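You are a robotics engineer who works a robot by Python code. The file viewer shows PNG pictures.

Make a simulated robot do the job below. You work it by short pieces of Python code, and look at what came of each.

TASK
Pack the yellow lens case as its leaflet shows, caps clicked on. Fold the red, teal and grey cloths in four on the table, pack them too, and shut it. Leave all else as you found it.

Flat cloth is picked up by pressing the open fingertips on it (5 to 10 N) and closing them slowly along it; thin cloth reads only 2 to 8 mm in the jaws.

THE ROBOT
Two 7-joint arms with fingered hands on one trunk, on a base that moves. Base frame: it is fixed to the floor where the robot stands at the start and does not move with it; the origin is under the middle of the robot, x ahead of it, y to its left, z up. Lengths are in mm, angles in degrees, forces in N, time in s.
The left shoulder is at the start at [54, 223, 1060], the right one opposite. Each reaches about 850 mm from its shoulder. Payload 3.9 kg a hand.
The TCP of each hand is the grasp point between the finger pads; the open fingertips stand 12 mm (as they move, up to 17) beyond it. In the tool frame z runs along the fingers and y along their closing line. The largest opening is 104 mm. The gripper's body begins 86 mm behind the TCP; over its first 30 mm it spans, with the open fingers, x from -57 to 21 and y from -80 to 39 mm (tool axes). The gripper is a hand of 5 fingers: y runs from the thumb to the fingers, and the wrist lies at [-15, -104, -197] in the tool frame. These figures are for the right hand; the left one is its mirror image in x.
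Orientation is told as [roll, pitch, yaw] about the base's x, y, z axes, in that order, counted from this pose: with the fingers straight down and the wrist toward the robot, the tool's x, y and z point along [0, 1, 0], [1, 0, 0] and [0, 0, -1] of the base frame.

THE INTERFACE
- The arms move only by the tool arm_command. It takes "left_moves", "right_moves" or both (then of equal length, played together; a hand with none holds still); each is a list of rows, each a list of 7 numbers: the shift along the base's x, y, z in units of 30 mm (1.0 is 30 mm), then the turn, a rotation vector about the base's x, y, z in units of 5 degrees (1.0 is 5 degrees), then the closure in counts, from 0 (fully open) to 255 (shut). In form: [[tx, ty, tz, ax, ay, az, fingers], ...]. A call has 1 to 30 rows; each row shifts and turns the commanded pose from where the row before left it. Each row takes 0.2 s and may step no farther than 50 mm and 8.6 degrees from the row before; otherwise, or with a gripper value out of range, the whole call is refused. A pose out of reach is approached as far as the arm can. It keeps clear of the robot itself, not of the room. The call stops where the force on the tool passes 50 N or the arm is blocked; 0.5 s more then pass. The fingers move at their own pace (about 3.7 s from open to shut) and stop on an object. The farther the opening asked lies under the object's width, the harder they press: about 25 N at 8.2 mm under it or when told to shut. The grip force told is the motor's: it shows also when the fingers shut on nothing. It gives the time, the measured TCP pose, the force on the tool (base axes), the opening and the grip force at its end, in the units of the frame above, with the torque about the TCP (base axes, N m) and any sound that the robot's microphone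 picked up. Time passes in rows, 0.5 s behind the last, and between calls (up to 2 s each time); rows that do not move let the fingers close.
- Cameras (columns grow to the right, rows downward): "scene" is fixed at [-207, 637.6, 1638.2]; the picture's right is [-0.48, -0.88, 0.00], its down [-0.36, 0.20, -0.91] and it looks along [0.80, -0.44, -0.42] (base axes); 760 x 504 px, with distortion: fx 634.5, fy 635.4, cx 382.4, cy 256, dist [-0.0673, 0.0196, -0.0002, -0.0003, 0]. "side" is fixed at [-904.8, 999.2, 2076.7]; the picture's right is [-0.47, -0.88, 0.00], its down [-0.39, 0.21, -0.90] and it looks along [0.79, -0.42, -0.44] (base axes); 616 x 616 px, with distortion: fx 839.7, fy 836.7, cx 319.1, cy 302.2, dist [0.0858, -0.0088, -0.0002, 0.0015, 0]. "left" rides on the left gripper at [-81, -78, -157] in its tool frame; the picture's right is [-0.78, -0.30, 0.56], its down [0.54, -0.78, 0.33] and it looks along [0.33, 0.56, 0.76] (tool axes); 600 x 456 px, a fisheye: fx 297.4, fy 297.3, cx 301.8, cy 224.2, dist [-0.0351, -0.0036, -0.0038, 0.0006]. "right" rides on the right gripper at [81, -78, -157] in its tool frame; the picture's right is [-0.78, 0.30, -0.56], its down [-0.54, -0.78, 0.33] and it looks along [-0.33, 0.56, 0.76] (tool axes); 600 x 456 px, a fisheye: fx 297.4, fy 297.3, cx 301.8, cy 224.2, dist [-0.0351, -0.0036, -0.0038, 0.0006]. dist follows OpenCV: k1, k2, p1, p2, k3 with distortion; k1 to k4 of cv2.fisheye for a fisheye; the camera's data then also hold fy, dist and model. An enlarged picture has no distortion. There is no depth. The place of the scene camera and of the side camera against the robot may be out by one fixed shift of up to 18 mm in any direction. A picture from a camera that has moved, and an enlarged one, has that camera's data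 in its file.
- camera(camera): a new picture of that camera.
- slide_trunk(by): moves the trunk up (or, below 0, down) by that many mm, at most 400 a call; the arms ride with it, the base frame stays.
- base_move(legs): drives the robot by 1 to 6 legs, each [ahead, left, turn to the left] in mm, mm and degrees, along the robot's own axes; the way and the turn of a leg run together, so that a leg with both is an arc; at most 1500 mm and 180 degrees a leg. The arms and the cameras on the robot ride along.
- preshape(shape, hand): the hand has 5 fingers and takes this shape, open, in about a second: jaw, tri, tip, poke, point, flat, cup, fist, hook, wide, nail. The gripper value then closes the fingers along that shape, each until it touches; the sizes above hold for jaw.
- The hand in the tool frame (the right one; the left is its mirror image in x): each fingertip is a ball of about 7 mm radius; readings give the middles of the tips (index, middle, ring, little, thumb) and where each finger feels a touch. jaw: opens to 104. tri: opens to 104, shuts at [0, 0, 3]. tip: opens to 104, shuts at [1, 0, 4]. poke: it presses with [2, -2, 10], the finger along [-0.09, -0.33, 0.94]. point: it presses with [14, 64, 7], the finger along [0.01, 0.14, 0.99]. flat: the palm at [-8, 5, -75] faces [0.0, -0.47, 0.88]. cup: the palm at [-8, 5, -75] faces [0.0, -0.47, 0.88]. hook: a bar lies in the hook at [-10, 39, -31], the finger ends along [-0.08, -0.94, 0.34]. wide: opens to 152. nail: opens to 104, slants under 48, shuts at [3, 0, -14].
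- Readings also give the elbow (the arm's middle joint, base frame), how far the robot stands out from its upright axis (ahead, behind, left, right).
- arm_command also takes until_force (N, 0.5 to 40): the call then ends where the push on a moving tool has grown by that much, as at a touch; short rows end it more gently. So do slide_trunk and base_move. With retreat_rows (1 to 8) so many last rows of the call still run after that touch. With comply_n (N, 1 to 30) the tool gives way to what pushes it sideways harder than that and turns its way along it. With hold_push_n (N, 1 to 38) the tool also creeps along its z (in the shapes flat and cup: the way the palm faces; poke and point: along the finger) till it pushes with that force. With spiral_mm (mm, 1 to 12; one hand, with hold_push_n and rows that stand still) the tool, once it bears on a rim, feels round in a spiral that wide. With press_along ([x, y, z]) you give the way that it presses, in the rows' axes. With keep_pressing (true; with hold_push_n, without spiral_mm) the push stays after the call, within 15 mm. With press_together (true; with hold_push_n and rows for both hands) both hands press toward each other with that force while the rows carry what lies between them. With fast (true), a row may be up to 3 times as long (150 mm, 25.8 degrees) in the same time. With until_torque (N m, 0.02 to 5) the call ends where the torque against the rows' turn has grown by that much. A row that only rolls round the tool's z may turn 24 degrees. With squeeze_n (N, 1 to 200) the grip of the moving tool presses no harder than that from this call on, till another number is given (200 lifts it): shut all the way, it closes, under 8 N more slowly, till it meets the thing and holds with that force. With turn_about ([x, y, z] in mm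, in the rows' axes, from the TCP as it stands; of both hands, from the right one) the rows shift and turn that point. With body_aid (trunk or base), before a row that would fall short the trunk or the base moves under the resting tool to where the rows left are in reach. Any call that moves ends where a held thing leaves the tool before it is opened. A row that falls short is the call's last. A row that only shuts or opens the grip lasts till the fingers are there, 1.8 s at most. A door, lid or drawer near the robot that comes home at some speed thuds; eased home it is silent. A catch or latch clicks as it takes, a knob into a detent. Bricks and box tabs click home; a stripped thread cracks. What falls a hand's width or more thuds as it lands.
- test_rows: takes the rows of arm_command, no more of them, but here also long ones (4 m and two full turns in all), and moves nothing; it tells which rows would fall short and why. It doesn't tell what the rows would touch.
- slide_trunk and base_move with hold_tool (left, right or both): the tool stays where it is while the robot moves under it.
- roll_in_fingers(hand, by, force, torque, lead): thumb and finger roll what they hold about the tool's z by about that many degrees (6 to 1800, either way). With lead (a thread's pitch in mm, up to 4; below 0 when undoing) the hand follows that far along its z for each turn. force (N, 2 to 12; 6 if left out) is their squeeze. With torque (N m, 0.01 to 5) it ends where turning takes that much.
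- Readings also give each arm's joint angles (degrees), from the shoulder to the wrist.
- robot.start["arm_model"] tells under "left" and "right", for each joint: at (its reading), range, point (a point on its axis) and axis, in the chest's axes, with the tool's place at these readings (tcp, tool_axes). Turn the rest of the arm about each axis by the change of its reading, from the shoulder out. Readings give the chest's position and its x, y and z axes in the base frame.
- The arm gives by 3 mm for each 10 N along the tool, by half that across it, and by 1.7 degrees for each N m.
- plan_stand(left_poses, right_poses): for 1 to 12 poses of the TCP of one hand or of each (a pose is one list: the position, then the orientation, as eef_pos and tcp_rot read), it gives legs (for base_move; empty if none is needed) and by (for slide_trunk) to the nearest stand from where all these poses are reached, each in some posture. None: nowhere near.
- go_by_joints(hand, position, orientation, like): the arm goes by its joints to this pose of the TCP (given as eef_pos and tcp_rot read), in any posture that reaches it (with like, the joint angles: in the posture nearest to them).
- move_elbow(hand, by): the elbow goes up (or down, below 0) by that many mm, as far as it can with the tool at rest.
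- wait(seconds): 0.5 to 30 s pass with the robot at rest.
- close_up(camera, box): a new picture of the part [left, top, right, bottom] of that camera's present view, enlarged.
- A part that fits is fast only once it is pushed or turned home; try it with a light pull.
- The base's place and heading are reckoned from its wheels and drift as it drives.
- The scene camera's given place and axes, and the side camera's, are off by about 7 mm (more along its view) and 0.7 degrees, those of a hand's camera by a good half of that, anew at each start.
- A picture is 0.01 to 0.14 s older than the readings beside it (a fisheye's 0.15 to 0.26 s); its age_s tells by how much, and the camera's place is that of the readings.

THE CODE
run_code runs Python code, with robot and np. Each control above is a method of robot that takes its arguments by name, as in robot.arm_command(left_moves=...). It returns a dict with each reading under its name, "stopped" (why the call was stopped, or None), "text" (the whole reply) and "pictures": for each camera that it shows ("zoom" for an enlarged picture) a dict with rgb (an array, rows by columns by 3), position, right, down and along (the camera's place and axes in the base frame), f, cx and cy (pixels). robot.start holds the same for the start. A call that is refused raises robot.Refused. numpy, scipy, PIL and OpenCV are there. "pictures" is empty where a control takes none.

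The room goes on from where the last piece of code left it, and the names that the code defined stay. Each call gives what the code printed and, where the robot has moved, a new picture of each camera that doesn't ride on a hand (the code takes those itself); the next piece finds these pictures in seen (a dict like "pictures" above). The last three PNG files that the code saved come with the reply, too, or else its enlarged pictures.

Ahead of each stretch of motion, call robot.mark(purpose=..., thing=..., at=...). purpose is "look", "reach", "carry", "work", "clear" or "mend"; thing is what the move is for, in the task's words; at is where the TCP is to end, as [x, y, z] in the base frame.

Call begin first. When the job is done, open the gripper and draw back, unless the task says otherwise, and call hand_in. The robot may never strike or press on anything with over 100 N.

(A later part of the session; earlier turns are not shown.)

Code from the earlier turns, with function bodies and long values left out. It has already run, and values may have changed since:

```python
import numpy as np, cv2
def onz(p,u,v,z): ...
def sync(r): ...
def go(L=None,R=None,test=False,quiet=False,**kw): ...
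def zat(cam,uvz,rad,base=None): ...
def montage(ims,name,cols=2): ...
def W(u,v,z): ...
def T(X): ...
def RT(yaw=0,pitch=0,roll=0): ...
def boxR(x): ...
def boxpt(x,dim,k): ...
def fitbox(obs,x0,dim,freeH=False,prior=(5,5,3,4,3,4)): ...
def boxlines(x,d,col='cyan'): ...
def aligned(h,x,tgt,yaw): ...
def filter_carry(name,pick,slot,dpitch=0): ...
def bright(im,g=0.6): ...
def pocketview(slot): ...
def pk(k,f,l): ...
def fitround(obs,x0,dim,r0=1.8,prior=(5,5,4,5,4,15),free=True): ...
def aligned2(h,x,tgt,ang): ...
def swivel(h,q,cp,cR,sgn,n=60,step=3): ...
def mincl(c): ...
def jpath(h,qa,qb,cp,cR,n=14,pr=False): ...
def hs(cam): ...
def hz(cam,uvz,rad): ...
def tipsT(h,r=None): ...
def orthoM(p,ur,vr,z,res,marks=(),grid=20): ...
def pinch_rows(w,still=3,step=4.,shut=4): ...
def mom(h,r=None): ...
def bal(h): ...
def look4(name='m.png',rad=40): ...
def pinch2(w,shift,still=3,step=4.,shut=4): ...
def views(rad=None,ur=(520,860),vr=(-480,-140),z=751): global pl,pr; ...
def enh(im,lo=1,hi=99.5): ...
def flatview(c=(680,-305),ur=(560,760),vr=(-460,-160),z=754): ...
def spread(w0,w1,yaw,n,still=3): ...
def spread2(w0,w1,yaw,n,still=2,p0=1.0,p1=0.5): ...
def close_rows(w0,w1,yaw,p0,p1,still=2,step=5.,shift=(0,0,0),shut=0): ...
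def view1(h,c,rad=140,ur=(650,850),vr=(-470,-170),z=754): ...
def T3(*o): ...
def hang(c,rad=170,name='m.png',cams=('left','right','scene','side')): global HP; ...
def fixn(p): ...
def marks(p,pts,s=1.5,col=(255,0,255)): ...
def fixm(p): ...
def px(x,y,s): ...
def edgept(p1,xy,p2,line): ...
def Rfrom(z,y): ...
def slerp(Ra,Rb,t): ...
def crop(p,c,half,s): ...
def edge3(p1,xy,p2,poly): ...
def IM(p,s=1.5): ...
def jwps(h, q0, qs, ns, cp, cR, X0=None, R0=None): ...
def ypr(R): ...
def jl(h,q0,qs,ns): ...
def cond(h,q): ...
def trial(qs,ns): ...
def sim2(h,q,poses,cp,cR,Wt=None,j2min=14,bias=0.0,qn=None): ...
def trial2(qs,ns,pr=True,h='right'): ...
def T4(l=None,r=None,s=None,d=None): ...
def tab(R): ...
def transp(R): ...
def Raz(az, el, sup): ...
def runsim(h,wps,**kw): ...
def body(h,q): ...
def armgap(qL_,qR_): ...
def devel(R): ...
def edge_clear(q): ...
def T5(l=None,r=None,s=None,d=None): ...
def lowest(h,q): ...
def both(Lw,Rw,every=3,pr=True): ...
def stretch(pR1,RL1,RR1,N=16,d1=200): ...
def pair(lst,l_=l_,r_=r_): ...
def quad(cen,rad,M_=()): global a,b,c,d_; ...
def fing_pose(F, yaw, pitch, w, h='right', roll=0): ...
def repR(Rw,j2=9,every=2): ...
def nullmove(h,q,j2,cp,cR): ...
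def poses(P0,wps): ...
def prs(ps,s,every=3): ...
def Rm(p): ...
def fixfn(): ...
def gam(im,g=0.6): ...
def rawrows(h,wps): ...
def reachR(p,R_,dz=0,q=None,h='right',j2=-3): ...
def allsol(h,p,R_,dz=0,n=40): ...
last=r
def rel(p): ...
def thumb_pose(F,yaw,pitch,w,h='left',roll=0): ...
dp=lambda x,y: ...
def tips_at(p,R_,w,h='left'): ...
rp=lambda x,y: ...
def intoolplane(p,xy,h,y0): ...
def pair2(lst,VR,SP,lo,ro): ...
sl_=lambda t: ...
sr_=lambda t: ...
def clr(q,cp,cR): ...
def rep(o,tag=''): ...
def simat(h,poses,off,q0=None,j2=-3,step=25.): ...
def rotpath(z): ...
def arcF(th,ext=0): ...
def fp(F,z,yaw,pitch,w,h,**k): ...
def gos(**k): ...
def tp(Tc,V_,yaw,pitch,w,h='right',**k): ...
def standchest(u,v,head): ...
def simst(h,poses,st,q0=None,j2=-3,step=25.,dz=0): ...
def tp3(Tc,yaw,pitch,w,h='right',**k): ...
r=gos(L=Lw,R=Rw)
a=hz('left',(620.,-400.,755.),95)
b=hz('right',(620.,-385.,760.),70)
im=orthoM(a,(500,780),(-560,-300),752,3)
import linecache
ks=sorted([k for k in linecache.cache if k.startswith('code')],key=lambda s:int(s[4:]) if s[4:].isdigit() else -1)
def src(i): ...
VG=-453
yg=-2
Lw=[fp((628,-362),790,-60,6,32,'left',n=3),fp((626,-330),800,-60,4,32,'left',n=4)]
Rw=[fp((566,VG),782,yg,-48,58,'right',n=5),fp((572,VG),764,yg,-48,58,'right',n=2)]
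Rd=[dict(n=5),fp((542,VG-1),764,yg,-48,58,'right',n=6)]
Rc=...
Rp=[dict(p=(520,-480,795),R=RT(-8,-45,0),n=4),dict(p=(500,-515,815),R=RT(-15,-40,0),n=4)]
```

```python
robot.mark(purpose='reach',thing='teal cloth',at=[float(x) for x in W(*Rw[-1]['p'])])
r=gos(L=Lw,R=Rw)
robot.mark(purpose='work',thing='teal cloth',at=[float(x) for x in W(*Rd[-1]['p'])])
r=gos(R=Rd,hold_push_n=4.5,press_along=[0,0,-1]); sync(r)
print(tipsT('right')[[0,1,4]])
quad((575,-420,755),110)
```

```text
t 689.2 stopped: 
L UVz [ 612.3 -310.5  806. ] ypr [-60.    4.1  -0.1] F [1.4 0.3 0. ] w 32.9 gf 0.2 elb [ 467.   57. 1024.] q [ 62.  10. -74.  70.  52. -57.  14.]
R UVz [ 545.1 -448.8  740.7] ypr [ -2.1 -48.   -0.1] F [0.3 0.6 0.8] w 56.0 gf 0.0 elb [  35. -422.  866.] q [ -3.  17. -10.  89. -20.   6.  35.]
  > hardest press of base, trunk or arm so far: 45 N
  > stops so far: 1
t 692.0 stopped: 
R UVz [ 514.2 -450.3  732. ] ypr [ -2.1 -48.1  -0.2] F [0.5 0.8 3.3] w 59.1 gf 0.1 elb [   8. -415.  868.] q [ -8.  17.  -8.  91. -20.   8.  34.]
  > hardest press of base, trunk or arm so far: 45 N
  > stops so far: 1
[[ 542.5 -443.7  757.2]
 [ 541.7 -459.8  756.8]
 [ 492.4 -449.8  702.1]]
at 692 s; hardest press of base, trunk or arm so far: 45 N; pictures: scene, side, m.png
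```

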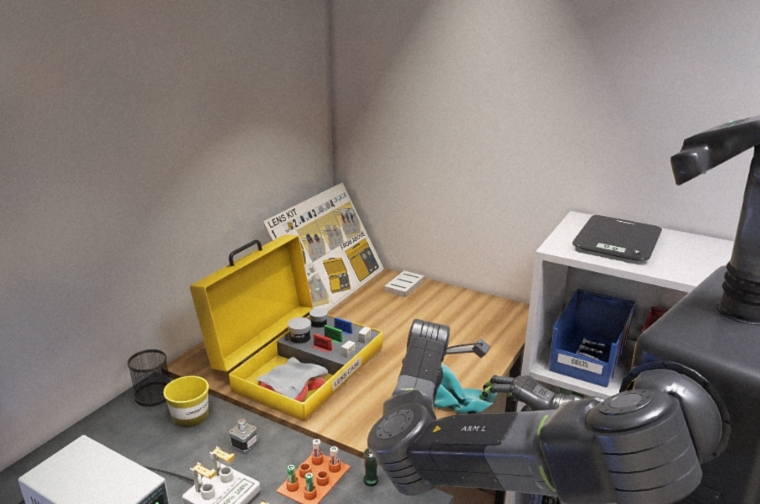

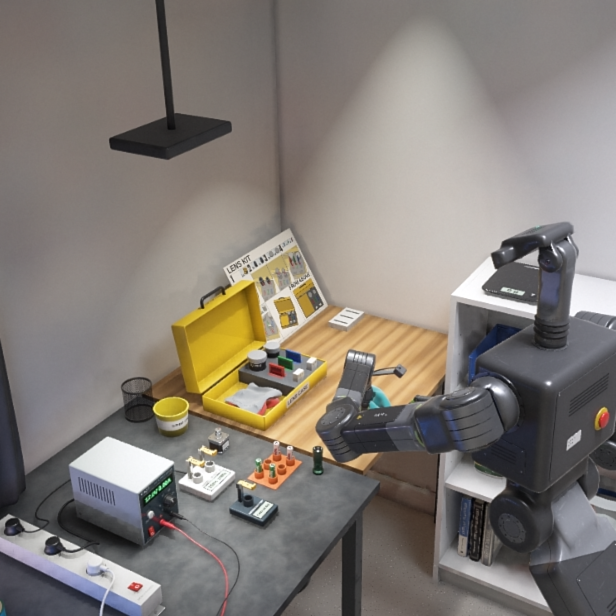

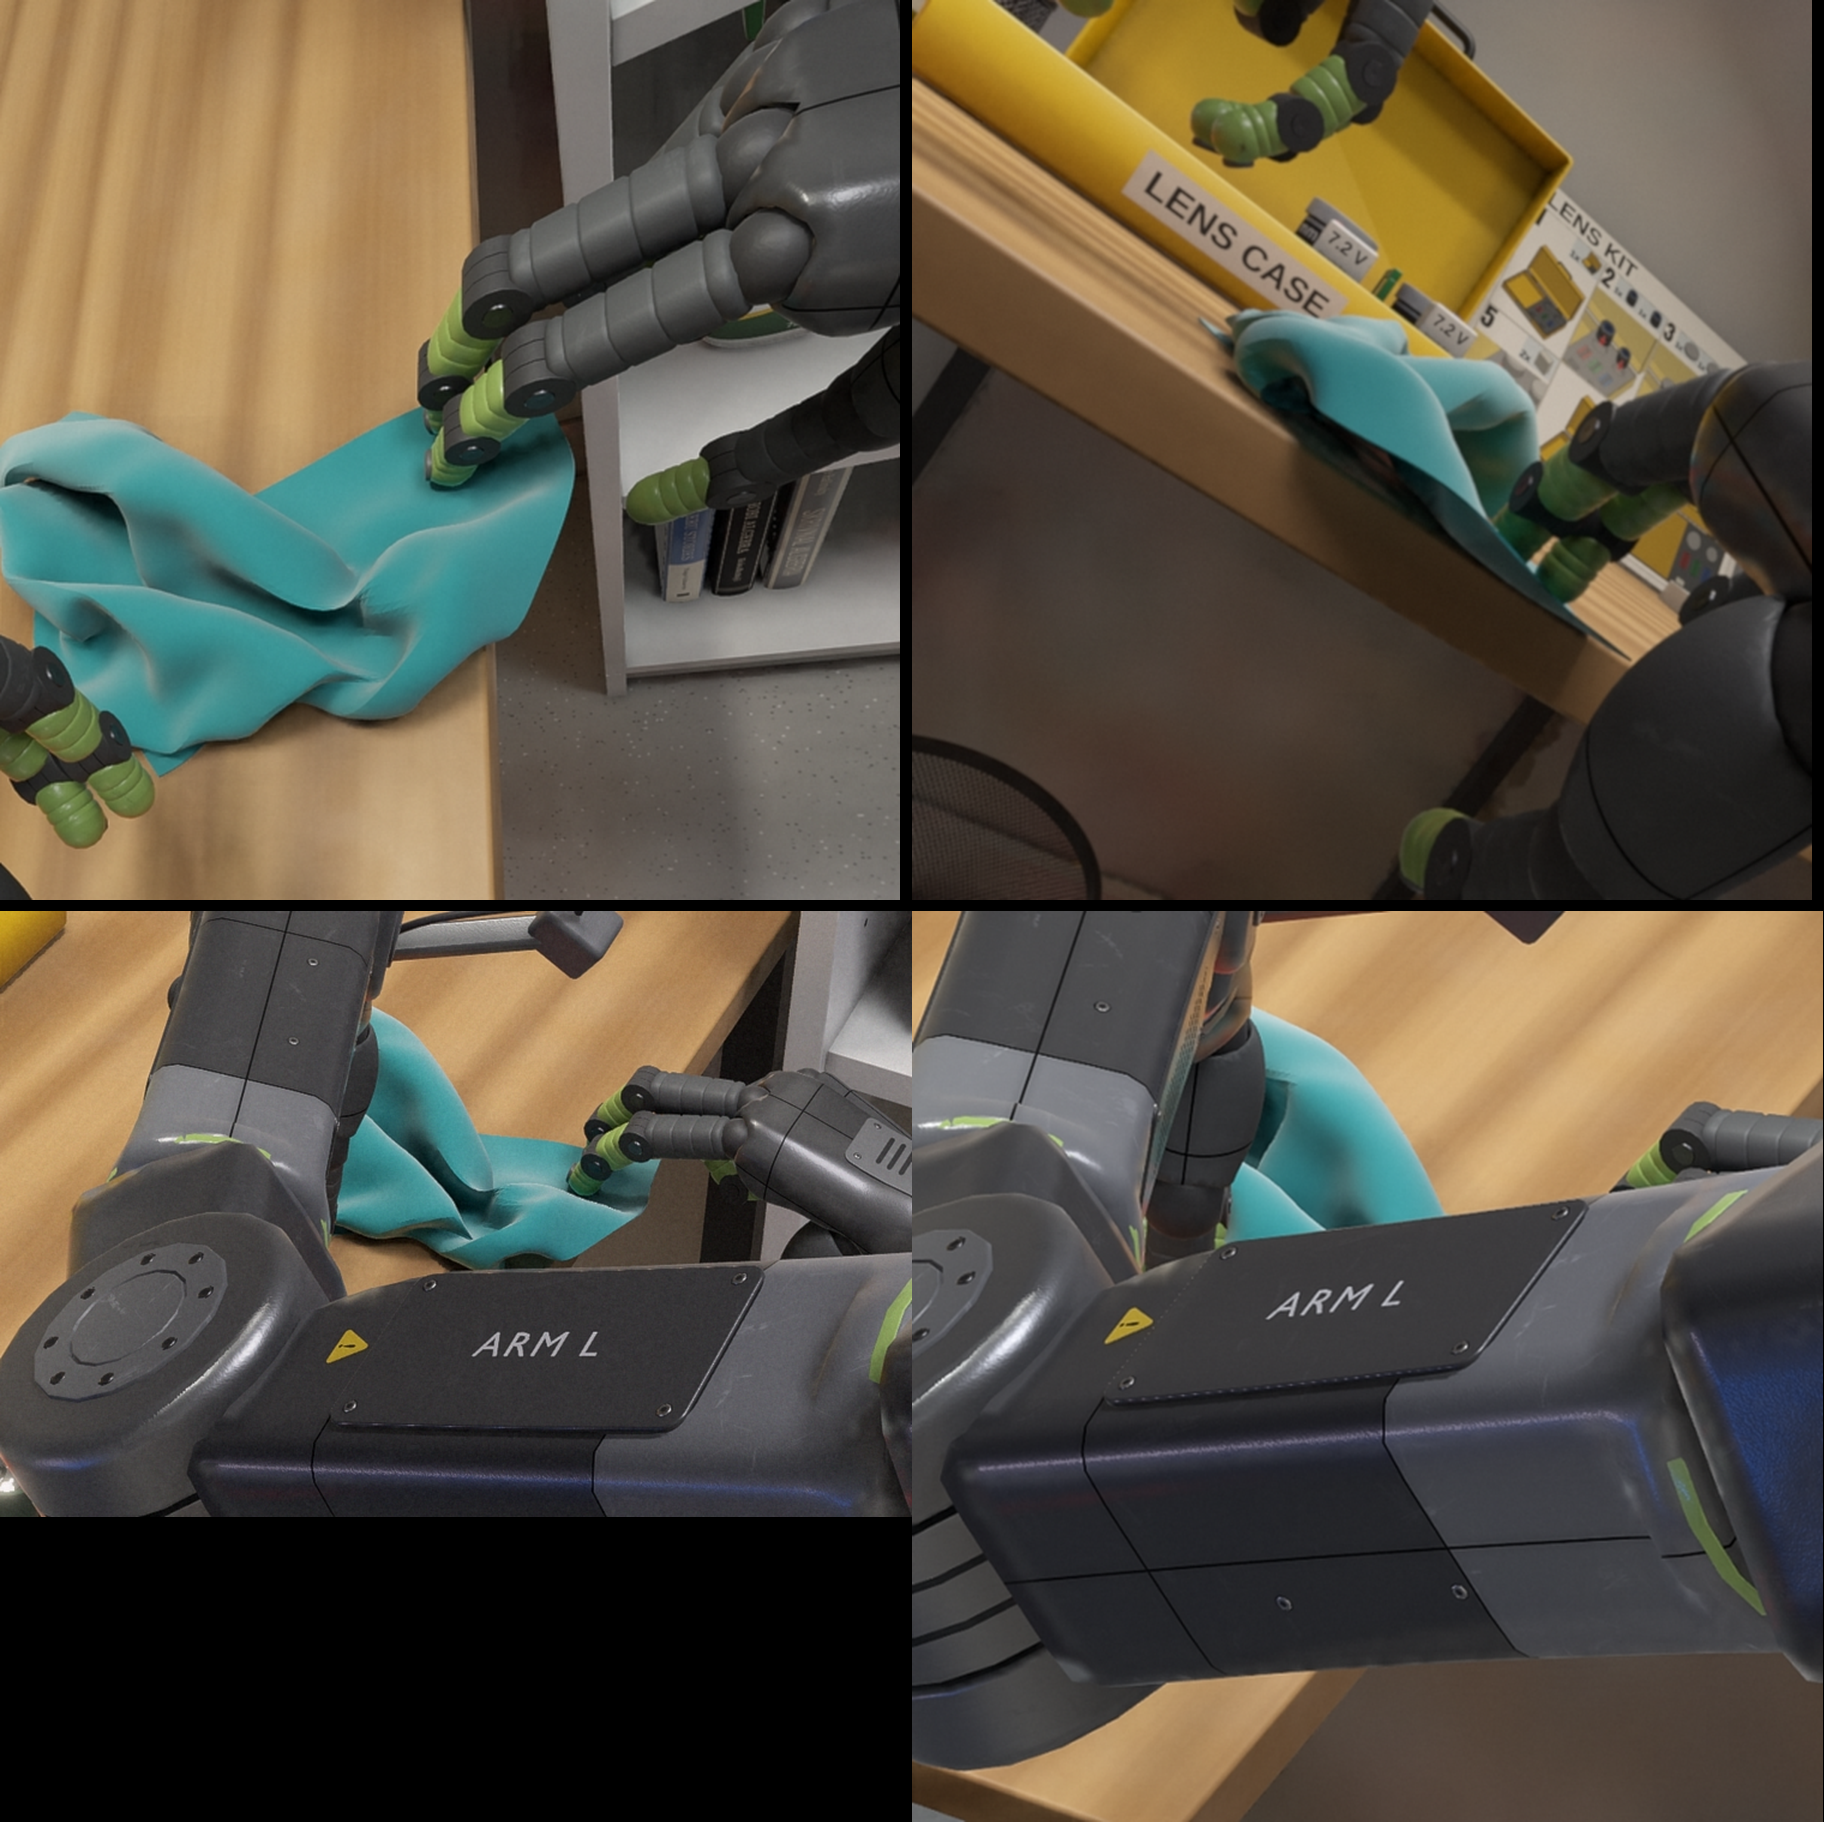

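```python
for nm,(x,y),z in [('f1',(575,470),748),('f0',(560,420),748),('f2',(545,570),752),('r1',(418,408),751),('r2',(345,445),751),('tab',(487,700),750),('tab2',(476,200),750)]:
    print(nm,np.round(T(onz(a,*px(x,y,1.5),z)),0))
for z in (745,748,751): print('A',np.round(T(onz(b,*px(1632-912,660,1.5),z)),0))
print(T5(r=(1632,660),s=(660,1160)))
```

```text
f1 [ 513. -438.  748.]
f0 [ 516. -456.  748.]
f2 [ 521. -406.  752.]
r1 [ 555. -472.  751.]
r2 [ 578. -465.  751.]
tab [ 537. -371.  750.]
tab2 [ 536. -549.  750.]
A [ 598. -531.  745.]
A [ 576. -516.  748.]
A [ 554. -501.  751.]
(array([ 517.6, -477.2,  756.1]), [0.4, 0.4])
at 692 s; hardest press of base, trunk or arm so far: 45 N; pictures: none, as the robot has not moved
```

```python
VG=-452
Rc=[fp((539.5,VG),757,yg,-48,36,'right',n=5),fp((537,VG),757,yg,-48,16,'right',n=4),fp((534,VG),762.5,yg,-48,3,'right',n=4)]
Rc[-1]['g']=255
robot.mark(purpose='work',thing='teal cloth',at=[float(x) for x in W(*Rc[-1]['p'])])
r=gos(R=Rc+[dict(n=1,g=255)],squeeze_n=20)
print(tipsT('right')[[0,1,4]],last['right_fingertips'])
quad((535,-450,755),60)
```

```text
t 695.4 stopped: 
R UVz [ 524.4 -449.1  757.6] ypr [ -2.2 -47.8   0.6] F [-0.   0.4  0.8] w 0.0 gf 20.2 elb [  11. -433.  872.] q [ -7.  20. -10.  95. -18.   3.  36.]
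  > hardest press of base, trunk or arm so far: 45 N
  > stops so far: 1
[[ 528.7 -440.3  756.4]
 [ 528.8 -460.   756.1]
 [ 523.2 -450.4  750.9]] [[8.9, 1.8, 3.9], [-10.8, 2.1, 4.5], [-25.0, -7.5, -57.0], [-35.5, -8.3, -62.4], [-1.4, -5.7, 3.7]]
at 696 s; hardest press of base, trunk or arm so far: 45 N; pictures: scene, side, m.png
```

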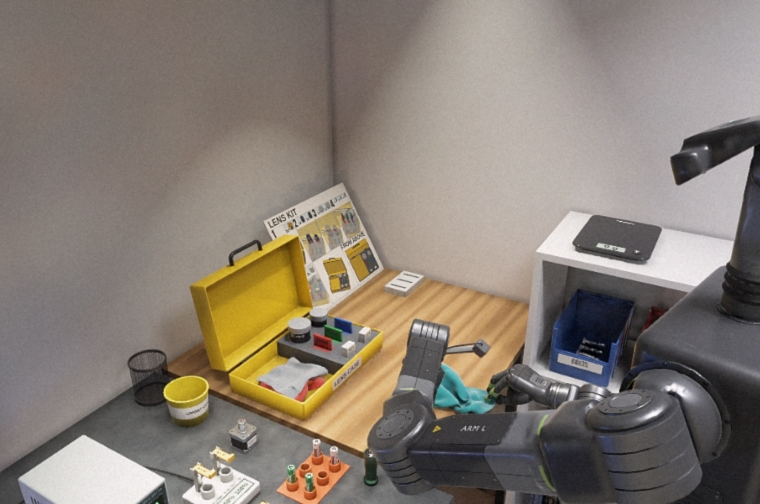

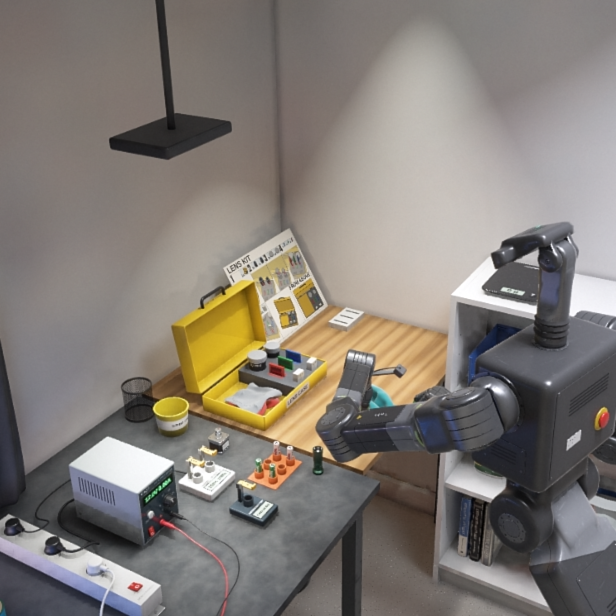

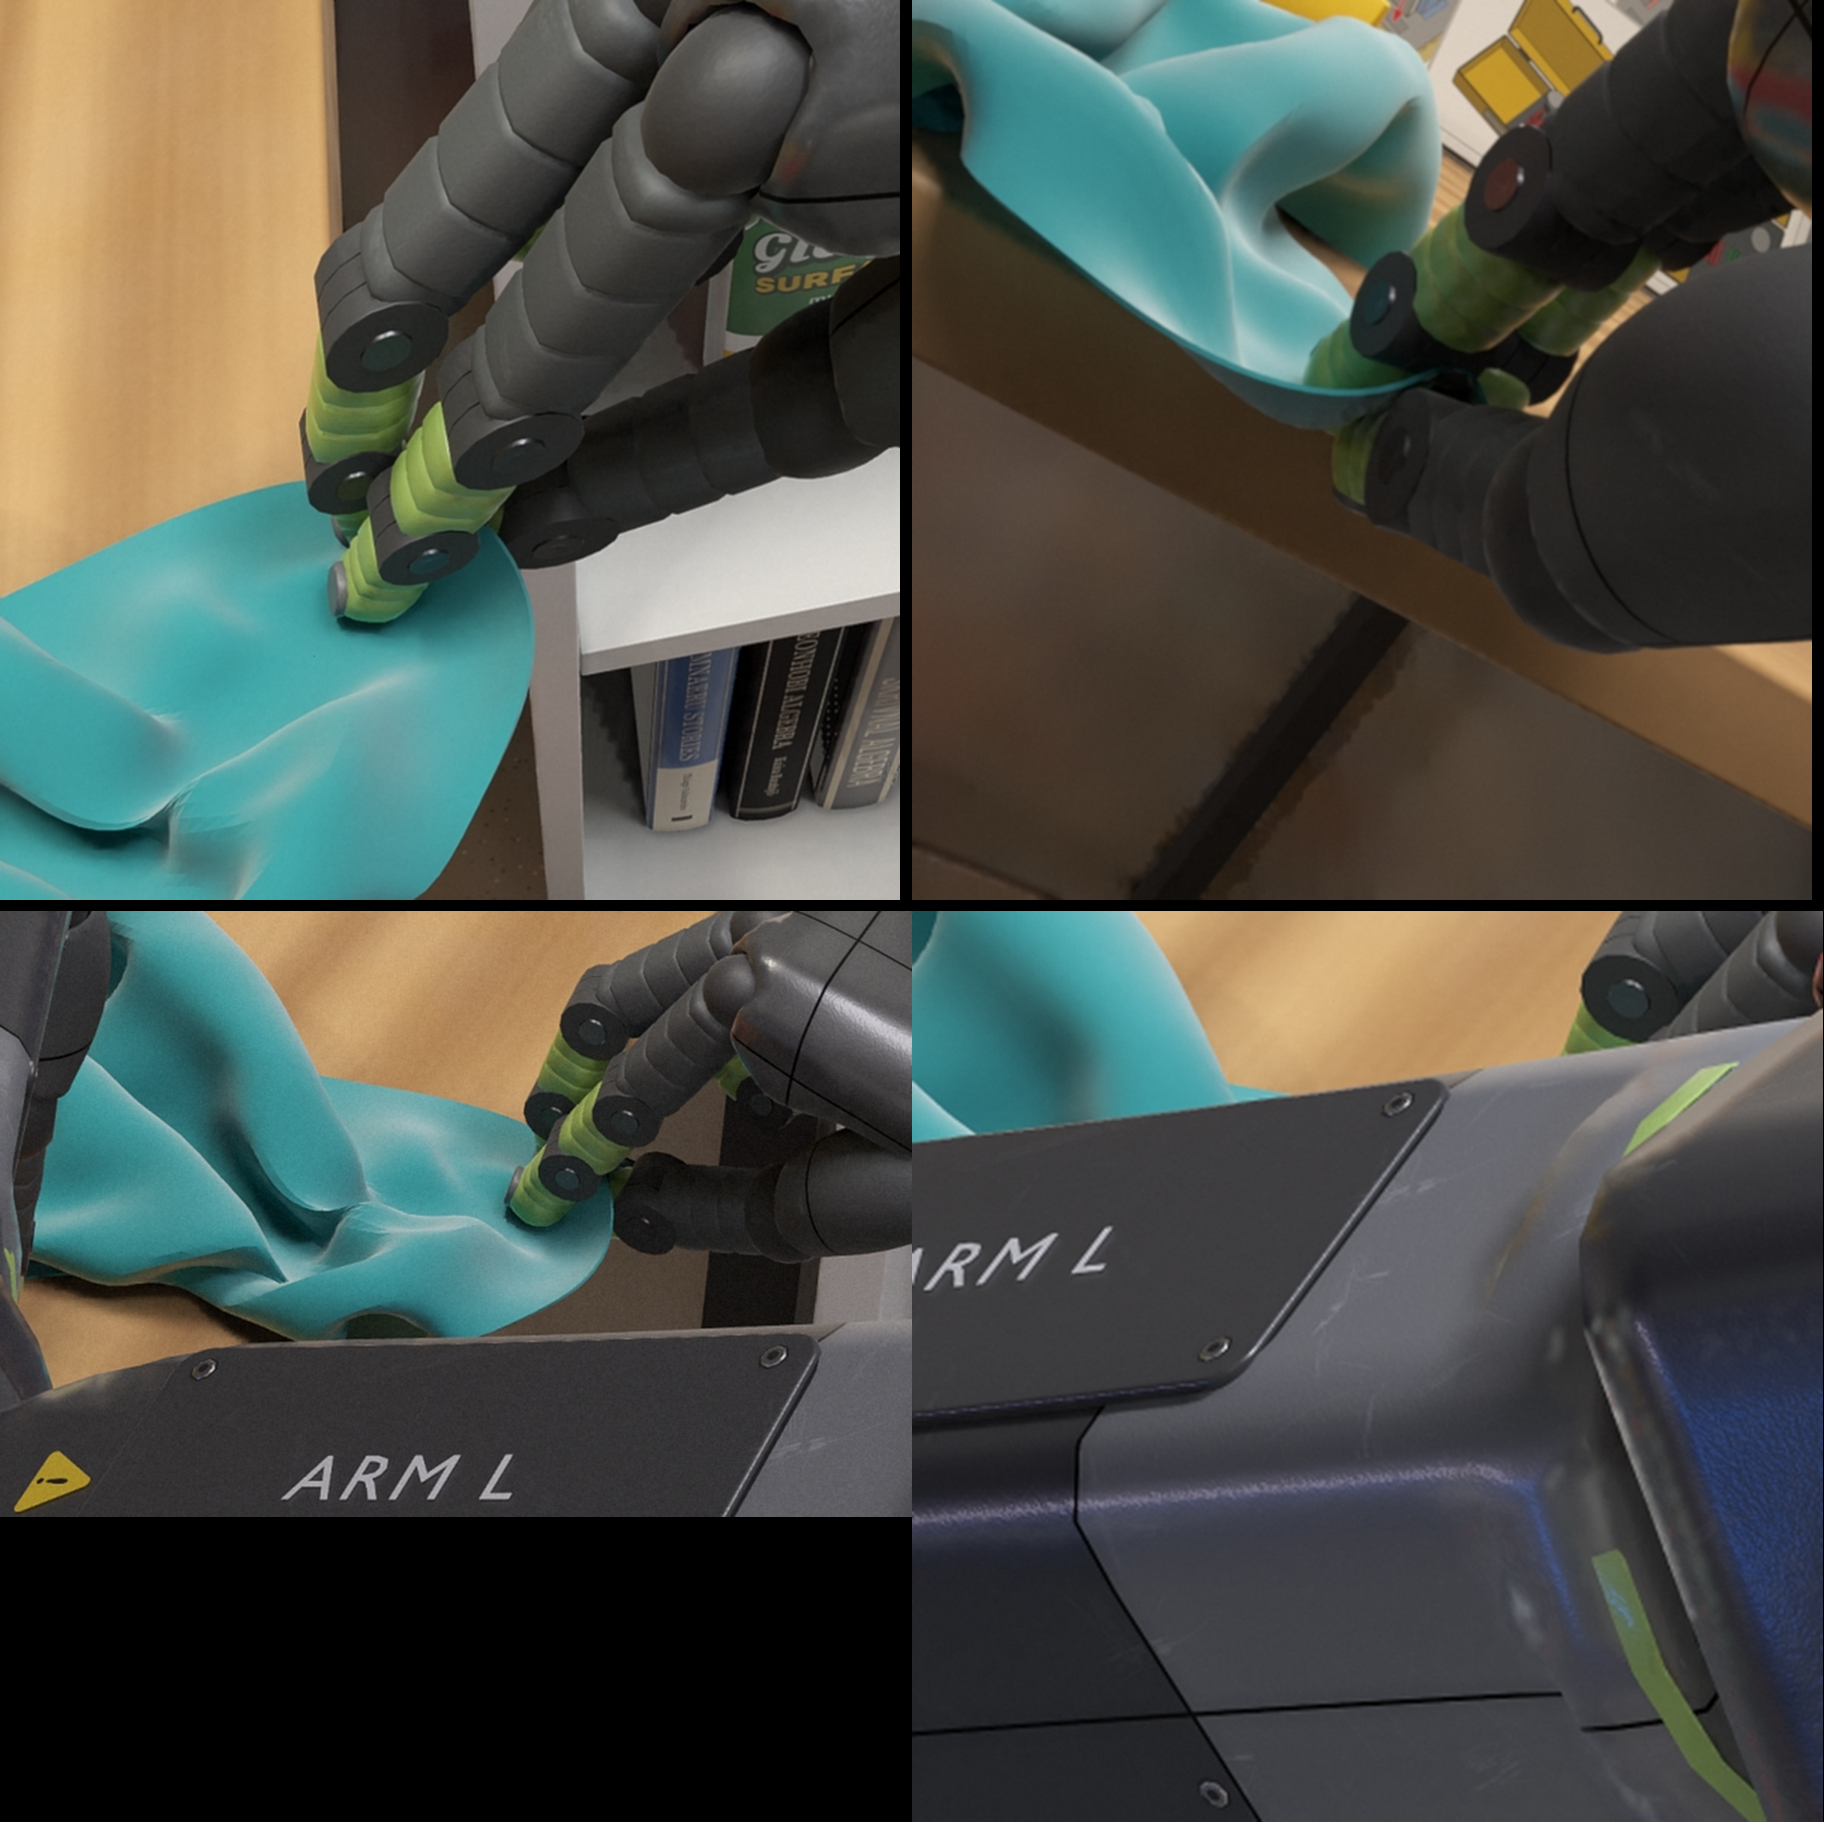

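```python
Rp=[dict(p=(526,-468,790),R=RT(-6,-45,0),n=4),dict(p=(540,-512,828),R=RT(-12,-38,0),n=5)]
_=repR(Rp,j2=-3,every=3)
robot.mark(purpose='work',thing='teal cloth',at=[float(x) for x in W(*Rp[-1]['p'])])
r=gos(R=Rp)
quad((615,-430,770),130)
```

```text
2 [ 526 -463  782] q [ -7  22 -10 101 -17  -6  37] elb [  10 -446  876] shelf 129 err 0.00 gap 123
5 [ 532 -486  805] q [ -4  27 -12 105 -13 -17  39] elb [  19 -473  885] shelf 102 err 0.00 gap 137
8 [ 540 -512  828] q [  1  32 -13 108  -7 -28  39] elb [  36 -503  898] shelf 72 err 0.00 gap 118
t 698.8 stopped: 
R UVz [ 539.3 -512.1  826.7] ypr [-11.7 -37.6   0.2] F [0.  0.4 0.6] w 0.0 gf 20.3 elb [  35. -505.  902.] q [  0.  32. -13. 108.  -6. -28.  39.]
  > hardest press of base, trunk or arm so far: 45 N
  > stops so far: 1
at 699 s; hardest press of base, trunk or arm so far: 45 N; pictures: scene, side, m.png
```

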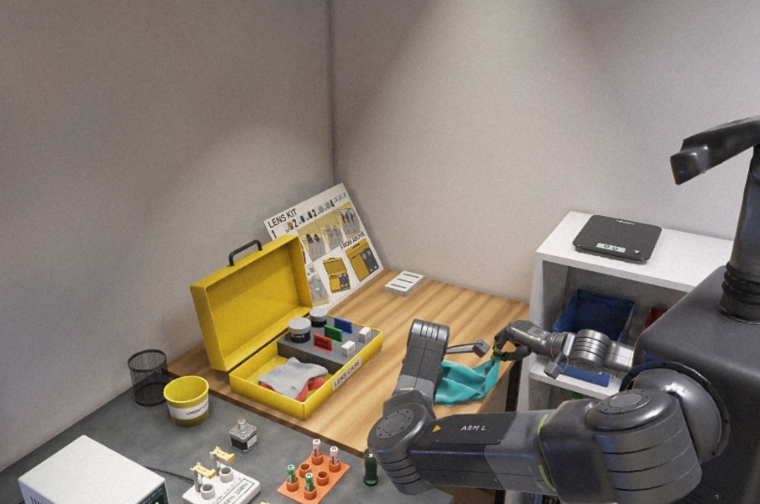

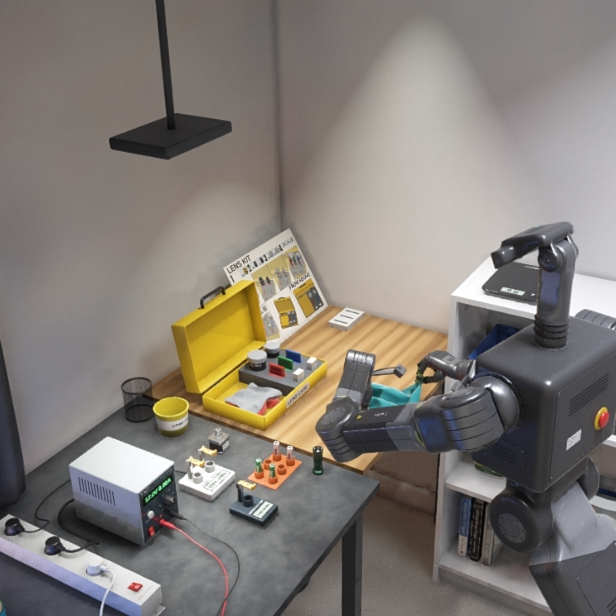

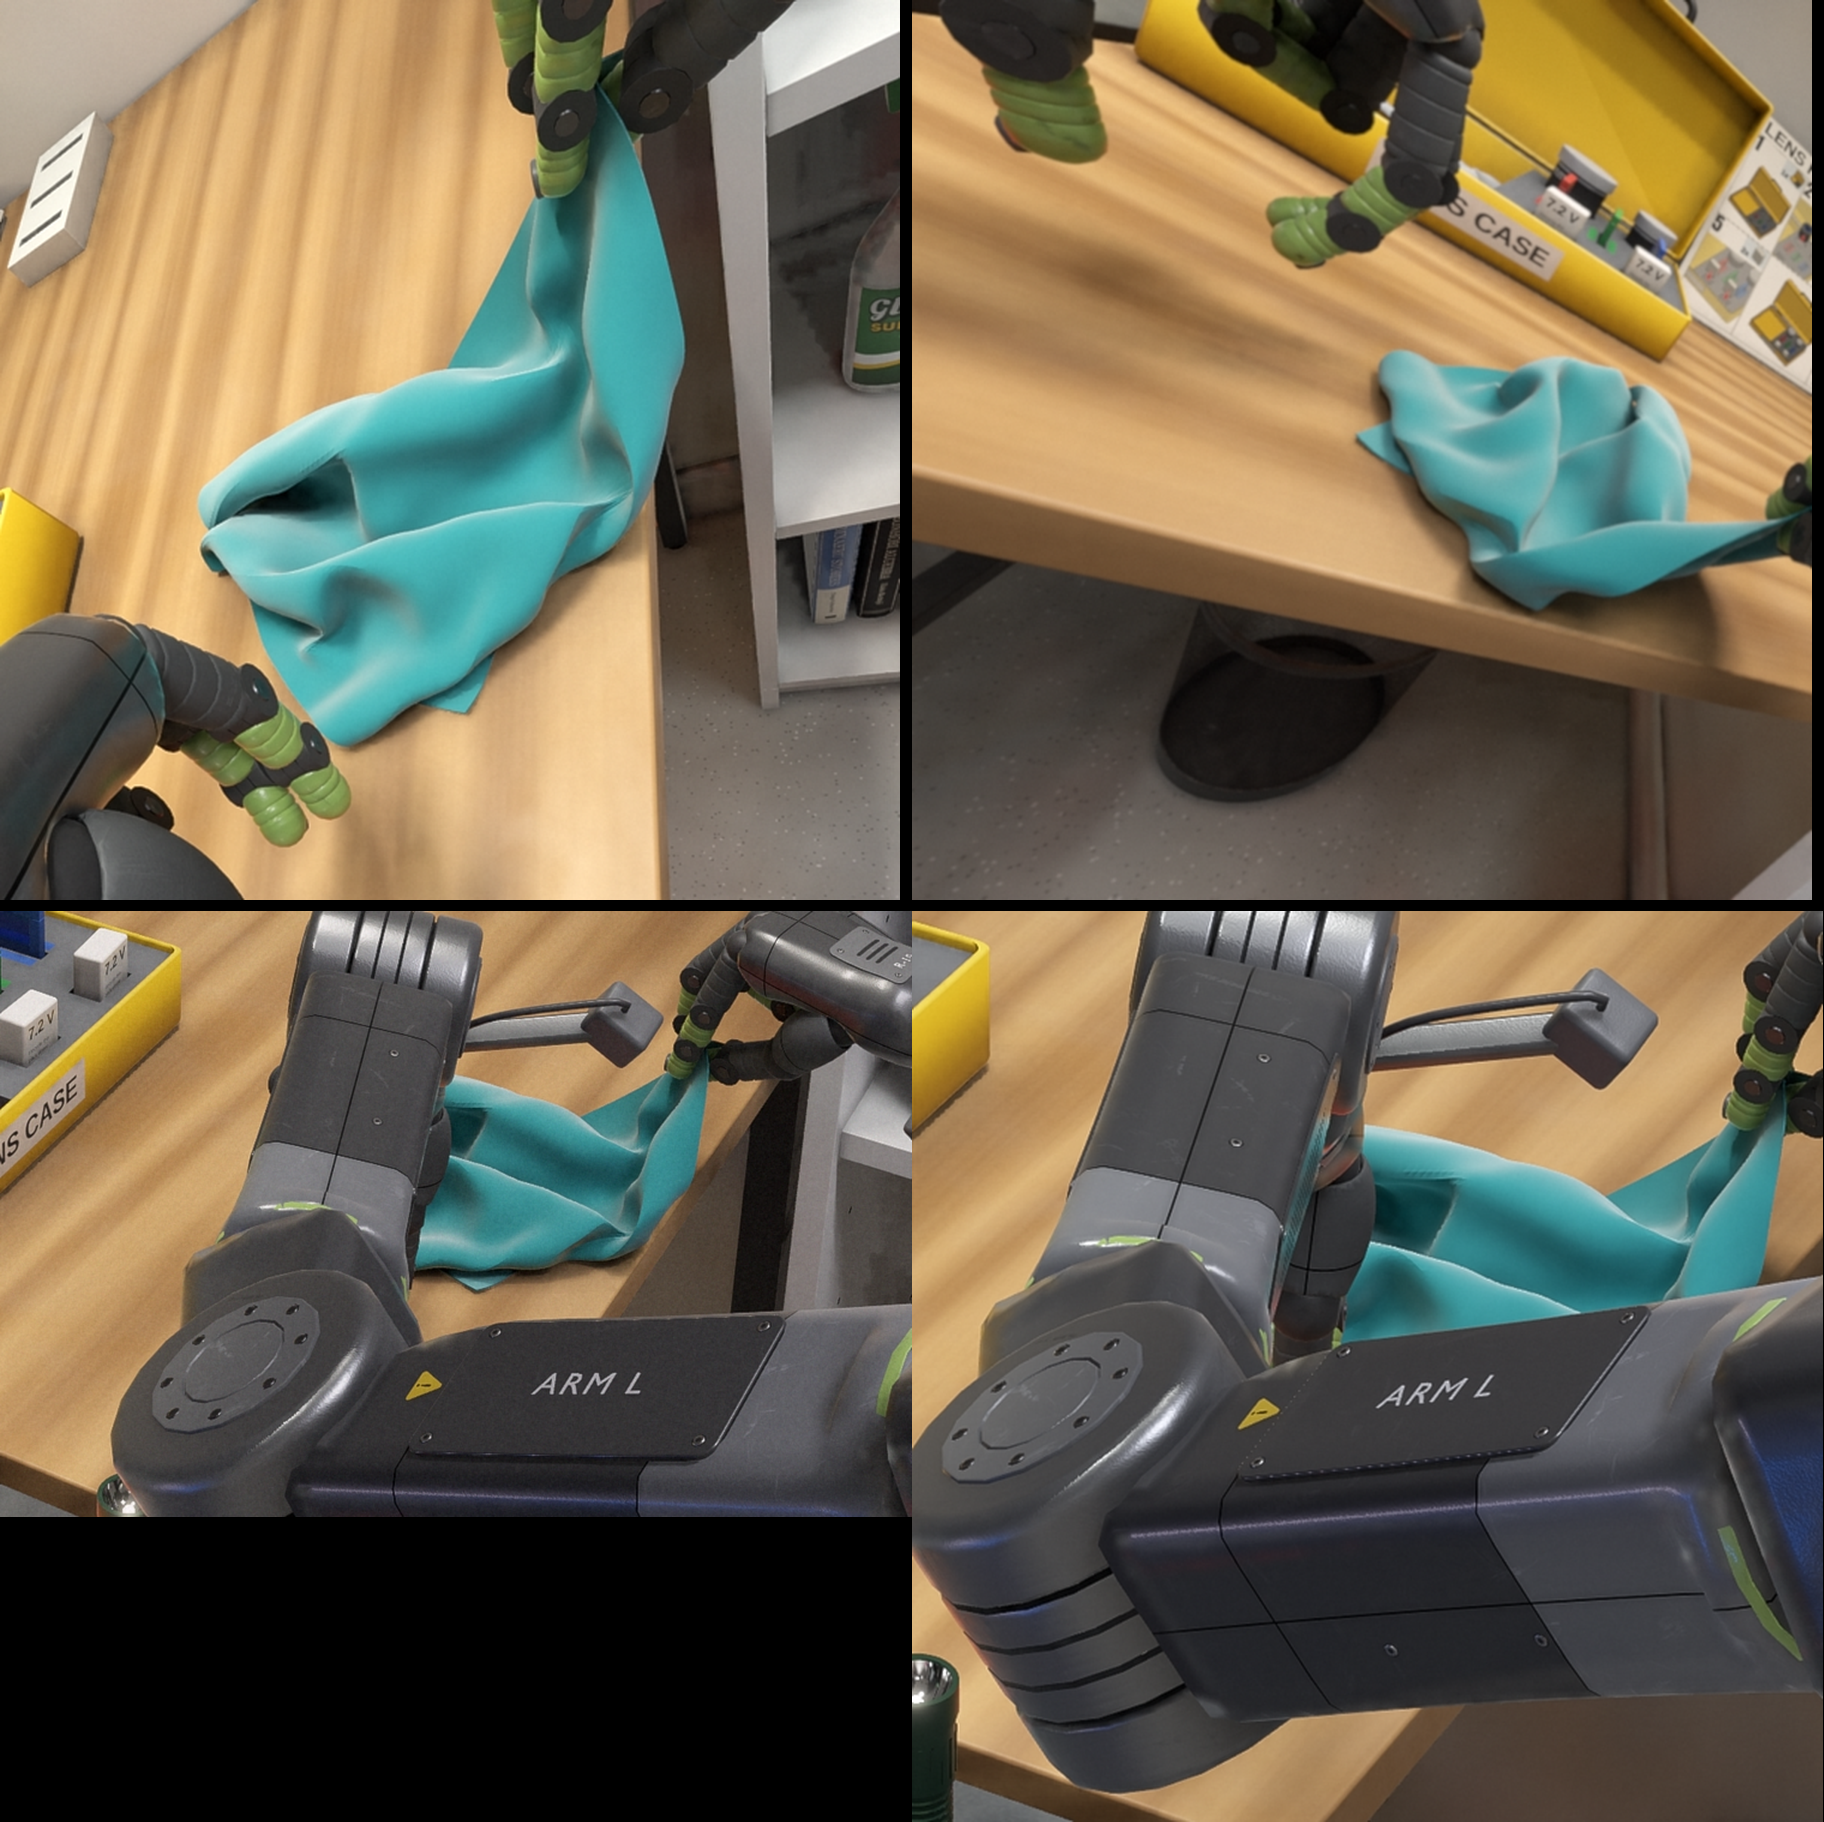

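```python
print('B',T5(l=(468,713),r=(1357,438),s=(480,1290)))
a=hz('left',(605.,-385.,755.),50); b=hz('right',(605.,-385.,755.),50); c=fixm(zat('scene',(605.,-385.,755.),60))
montage([marks(a,()),marks(b,())],'m.png')
orthoM(a,(560,660),(-430,-340),752,0.15).save('o.png')
```

```text
B (array([ 591.9, -375.2,  755.5]), [2.3, 1.5, 2.8])
at 699 s; hardest press of base, trunk or arm so far: 45 N; pictures: m.png, o.png
```

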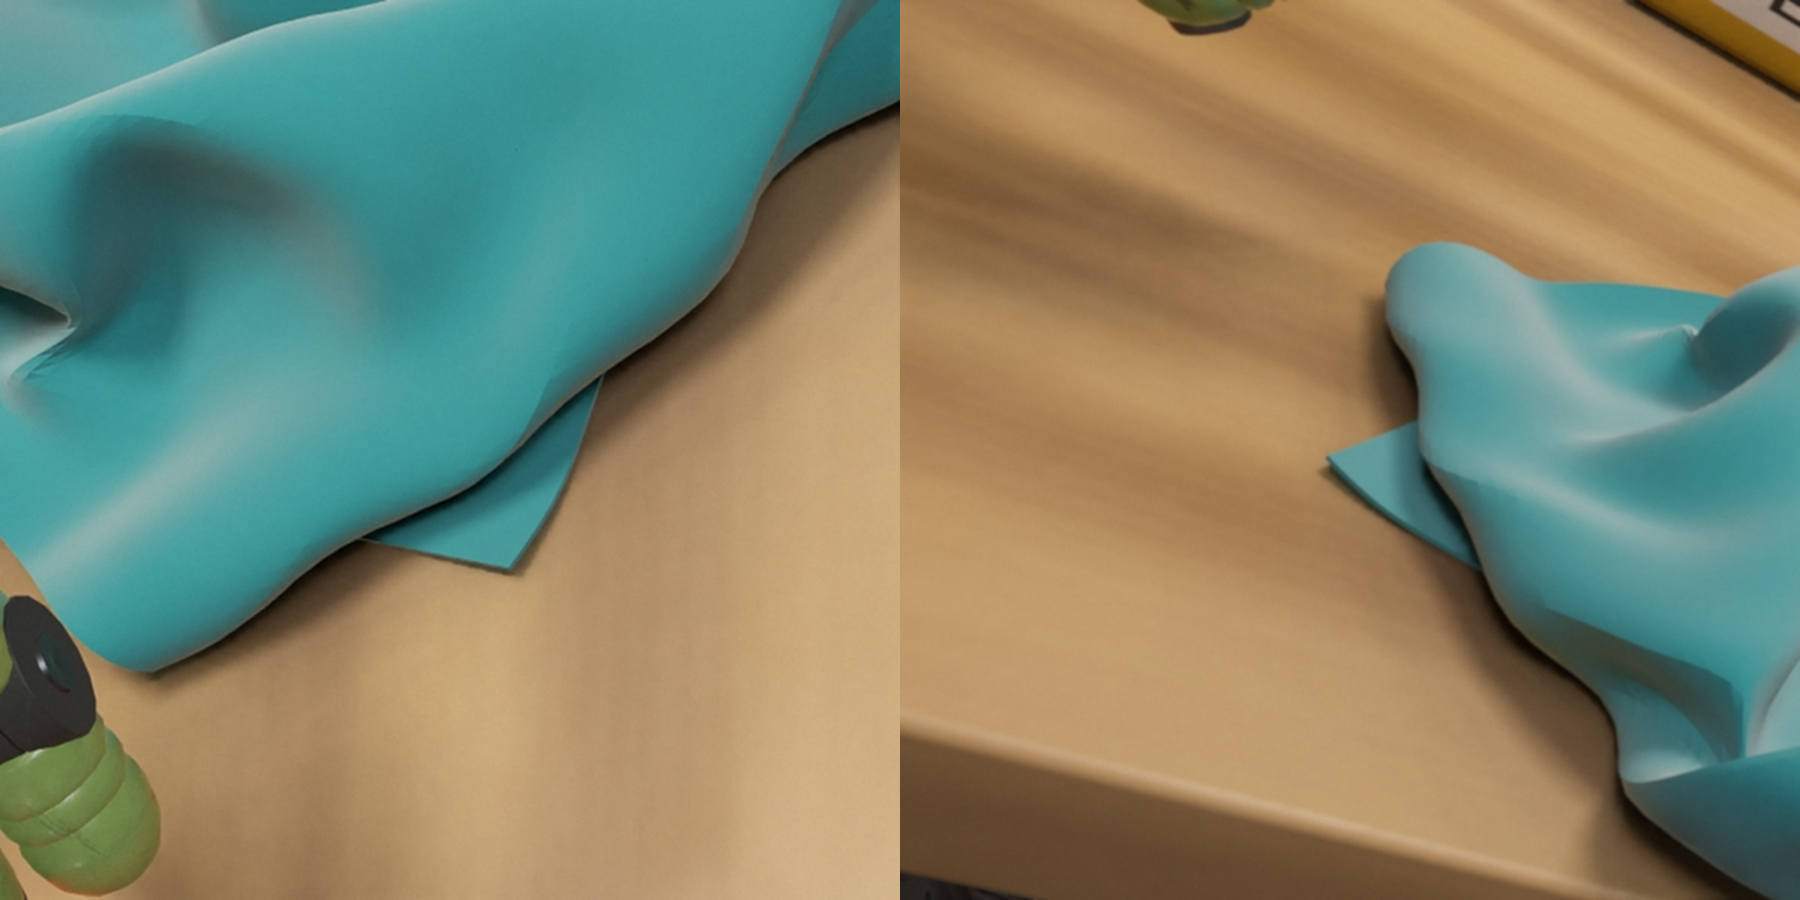

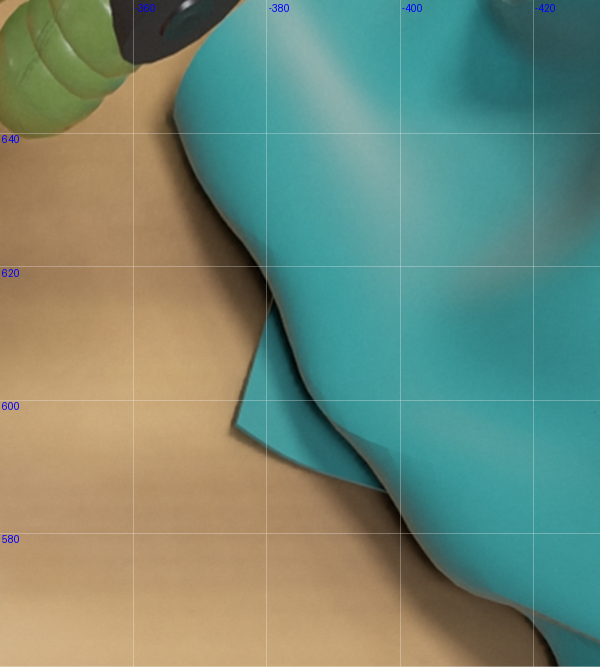

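```python
print(T3((a,*px(511,569,1.5)),(b,*px(1327-900,459,1.5))))
print(np.round(T(onz(a,*px(511,569,1.5),753)),1),np.round(T(onz(b,*px(427,459,1.5),753)),1))
yl=-42
Lw=[tp3((586,-345,785),yl-4,-25,56,'left',n=6),tp3((591,-370,765),yl,-35,60,'left',n=3),tp3((597.5,-382.5,760.5),yl,-35,60,'left',n=3)]
Ld=[dict(n=5),tp3((580,-345,760.5),yl+4,-35,60,'left',n=5),tp3((556,-298,760.5),-28,-38,60,'left',n=6)]
Rd=[dict(n=5),dict(p=(535,-500,815),R=RT(-10,-39,0),n=5),dict(p=(528,-470,800),R=RT(-6,-40,0),n=6)]
_=both(Lw+Ld,[dict(n=12)]+Rd,3)
t=go(L=Lw,test=True)
```

```text
(array([ 595.4, -374.7,  754.6]), [0.5, 0.5])
[ 595.8 -374.9  753. ] [ 598.1 -374.8  753. ]
2 L [ 610 -339  804] [ 55  11 -72  78  29 -48  31] R [ 540 -512  828] [  1  32 -13 108  -7 -28  39] elbR [  36 -503  898] d 188 85 shelf 72 err 0.00 0.00
5 L [ 607 -367  803] [ 44   7 -66  79   0 -41  48] R [ 540 -512  828] [  1  32 -13 108  -7 -28  39] elbR [  36 -503  898] d 162 48 shelf 72 err 0.00 0.00
8 L [ 612 -389  789] [ 35   1 -59  72 -27 -32  60] R [ 540 -512  828] [  1  32 -13 108  -7 -28  39] elbR [  36 -503  898] d 148 31 shelf 72 err 0.00 0.00
11 L [ 619 -402  784] [ 36  -2 -58  67 -29 -30  61] R [ 540 -512  828] [  1  32 -13 108  -7 -28  39] elbR [  36 -503  898] d 142 29 shelf 72 err 0.00 0.00
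14 L [ 619 -402  784] [ 36  -2 -58  67 -29 -30  61] R [ 540 -512  828] [  1  32 -13 108  -7 -28  39] elbR [  36 -503  898] d 142 29 shelf 72 err 0.00 0.00
17 L [ 616 -394  784] [ 35  -1 -58  69 -29 -31  61] R [ 539 -510  825] [  0  31 -13 108  -7 -27  39] elbR [  34 -501  897] d 145 28 shelf 74 err 0.00 0.00
20 L [ 606 -370  784] [ 31   2 -58  76 -31 -35  61] R [ 536 -502  818] [ -1  31 -13 107  -9 -25  39] elbR [  29 -496  895] d 153 30 shelf 79 err 0.00 0.00
23 L [ 595 -345  785] [ 26   4 -56  82 -36 -39  63] R [ 533 -490  810] [ -2  30 -14 107  -9 -22  38] elbR [  24 -491  893] d 160 29 shelf 84 err 0.00 0.00
26 L [ 584 -319  785] [ 21   5 -54  87 -44 -43  66] R [ 529 -475  802] [ -3  29 -14 106 -10 -20  38] elbR [  20 -486  891] d 166 27 shelf 89 err 0.00 0.00
27 L [ 580 -311  786] [ 20   5 -54  88 -46 -45  67] R [ 528 -470  800] [ -4  29 -15 106 -11 -19  38] elbR [  18 -484  890] d 168 26 shelf 91 err 0.00 0.00
12 rows: every row is in reach
left fingertips at the last pose, as now bent (base frame): [[762.0, -38.0, 794.0], [765.0, -22.0, 794.0], [710.0, 5.0, 825.0], [707.0, 17.0, 830.0], [725.0, -23.0, 768.0]]
at 699 s; hardest press of base, trunk or arm so far: 45 N; pictures: scene, side
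```

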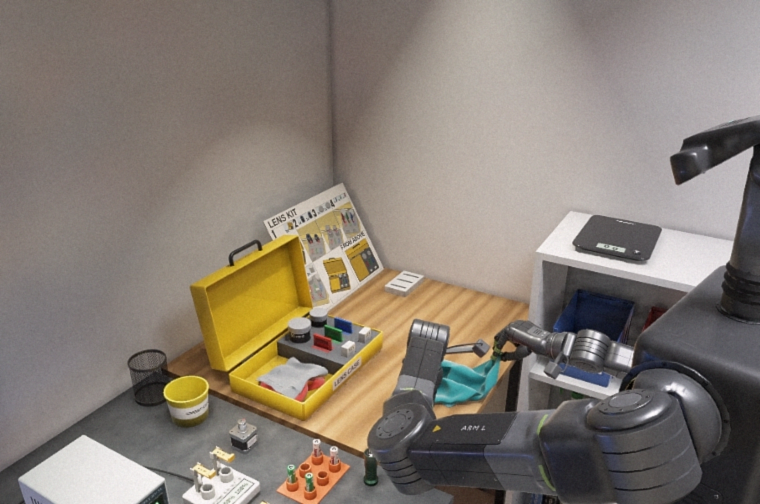

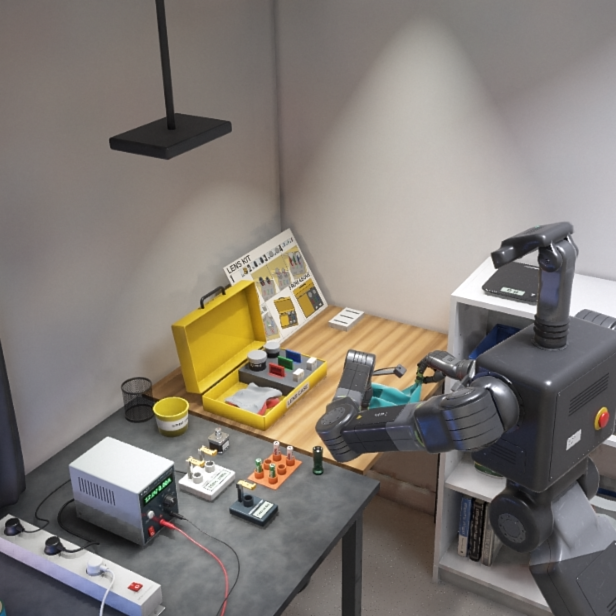

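```python
yl=-46
Lw=[tp3((586,-345,785),yl-3,-25,56,'left',n=6),tp3((591,-368,766),yl,-35,60,'left',n=3),tp3((597,-380,761.5),yl,-35,60,'left',n=3)]
_=both(Lw,[dict(n=12)],4)
robot.mark(purpose='reach',thing='teal cloth',at=[float(x) for x in W(*Lw[-1]['p'])])
r=gos(L=Lw)
tq=tipsT('left'); print(tq[[0,1,4]])
quad((598,-382,758),40,[tuple(tq[4]-[0,0,7])])
```

```text
3 L [ 608 -349  804] [ 52  11 -71  79  23 -44  34] R [ 540 -512  828] [  1  32 -13 108  -7 -28  39] elbR [  36 -503  898] d 178 77 shelf 72 err 0.00 0.00
7 L [ 609 -382  794] [ 38   4 -61  75 -12 -31  49] R [ 540 -512  828] [  1  32 -13 108  -7 -28  39] elbR [  36 -503  898] d 151 43 shelf 72 err 0.00 0.00
11 L [ 617 -401  785] [ 36  -1 -57  67 -22 -26  53] R [ 540 -512  828] [  1  32 -13 108  -7 -28  39] elbR [  36 -503  898] d 142 37 shelf 72 err 0.00 0.00
t 702.2 stopped: 
L UVz [ 617.1 -400.5  785.2] ypr [-46.2 -34.8   0.2] F [ 0.8  0.8 -0.7] w 58.8 gf 0.1 elb [361.  27. 914.] q [ 36.  -1. -57.  68. -22. -26.  53.]
  > hardest press of base, trunk or arm so far: 45 N
  > stops so far: 1
[[ 633.1 -430.7  803.2]
 [ 644.4 -417.8  803.3]
 [ 596.8 -379.1  761.4]]
at 702 s; hardest press of base, trunk or arm so far: 45 N; pictures: scene, side, m.png
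```

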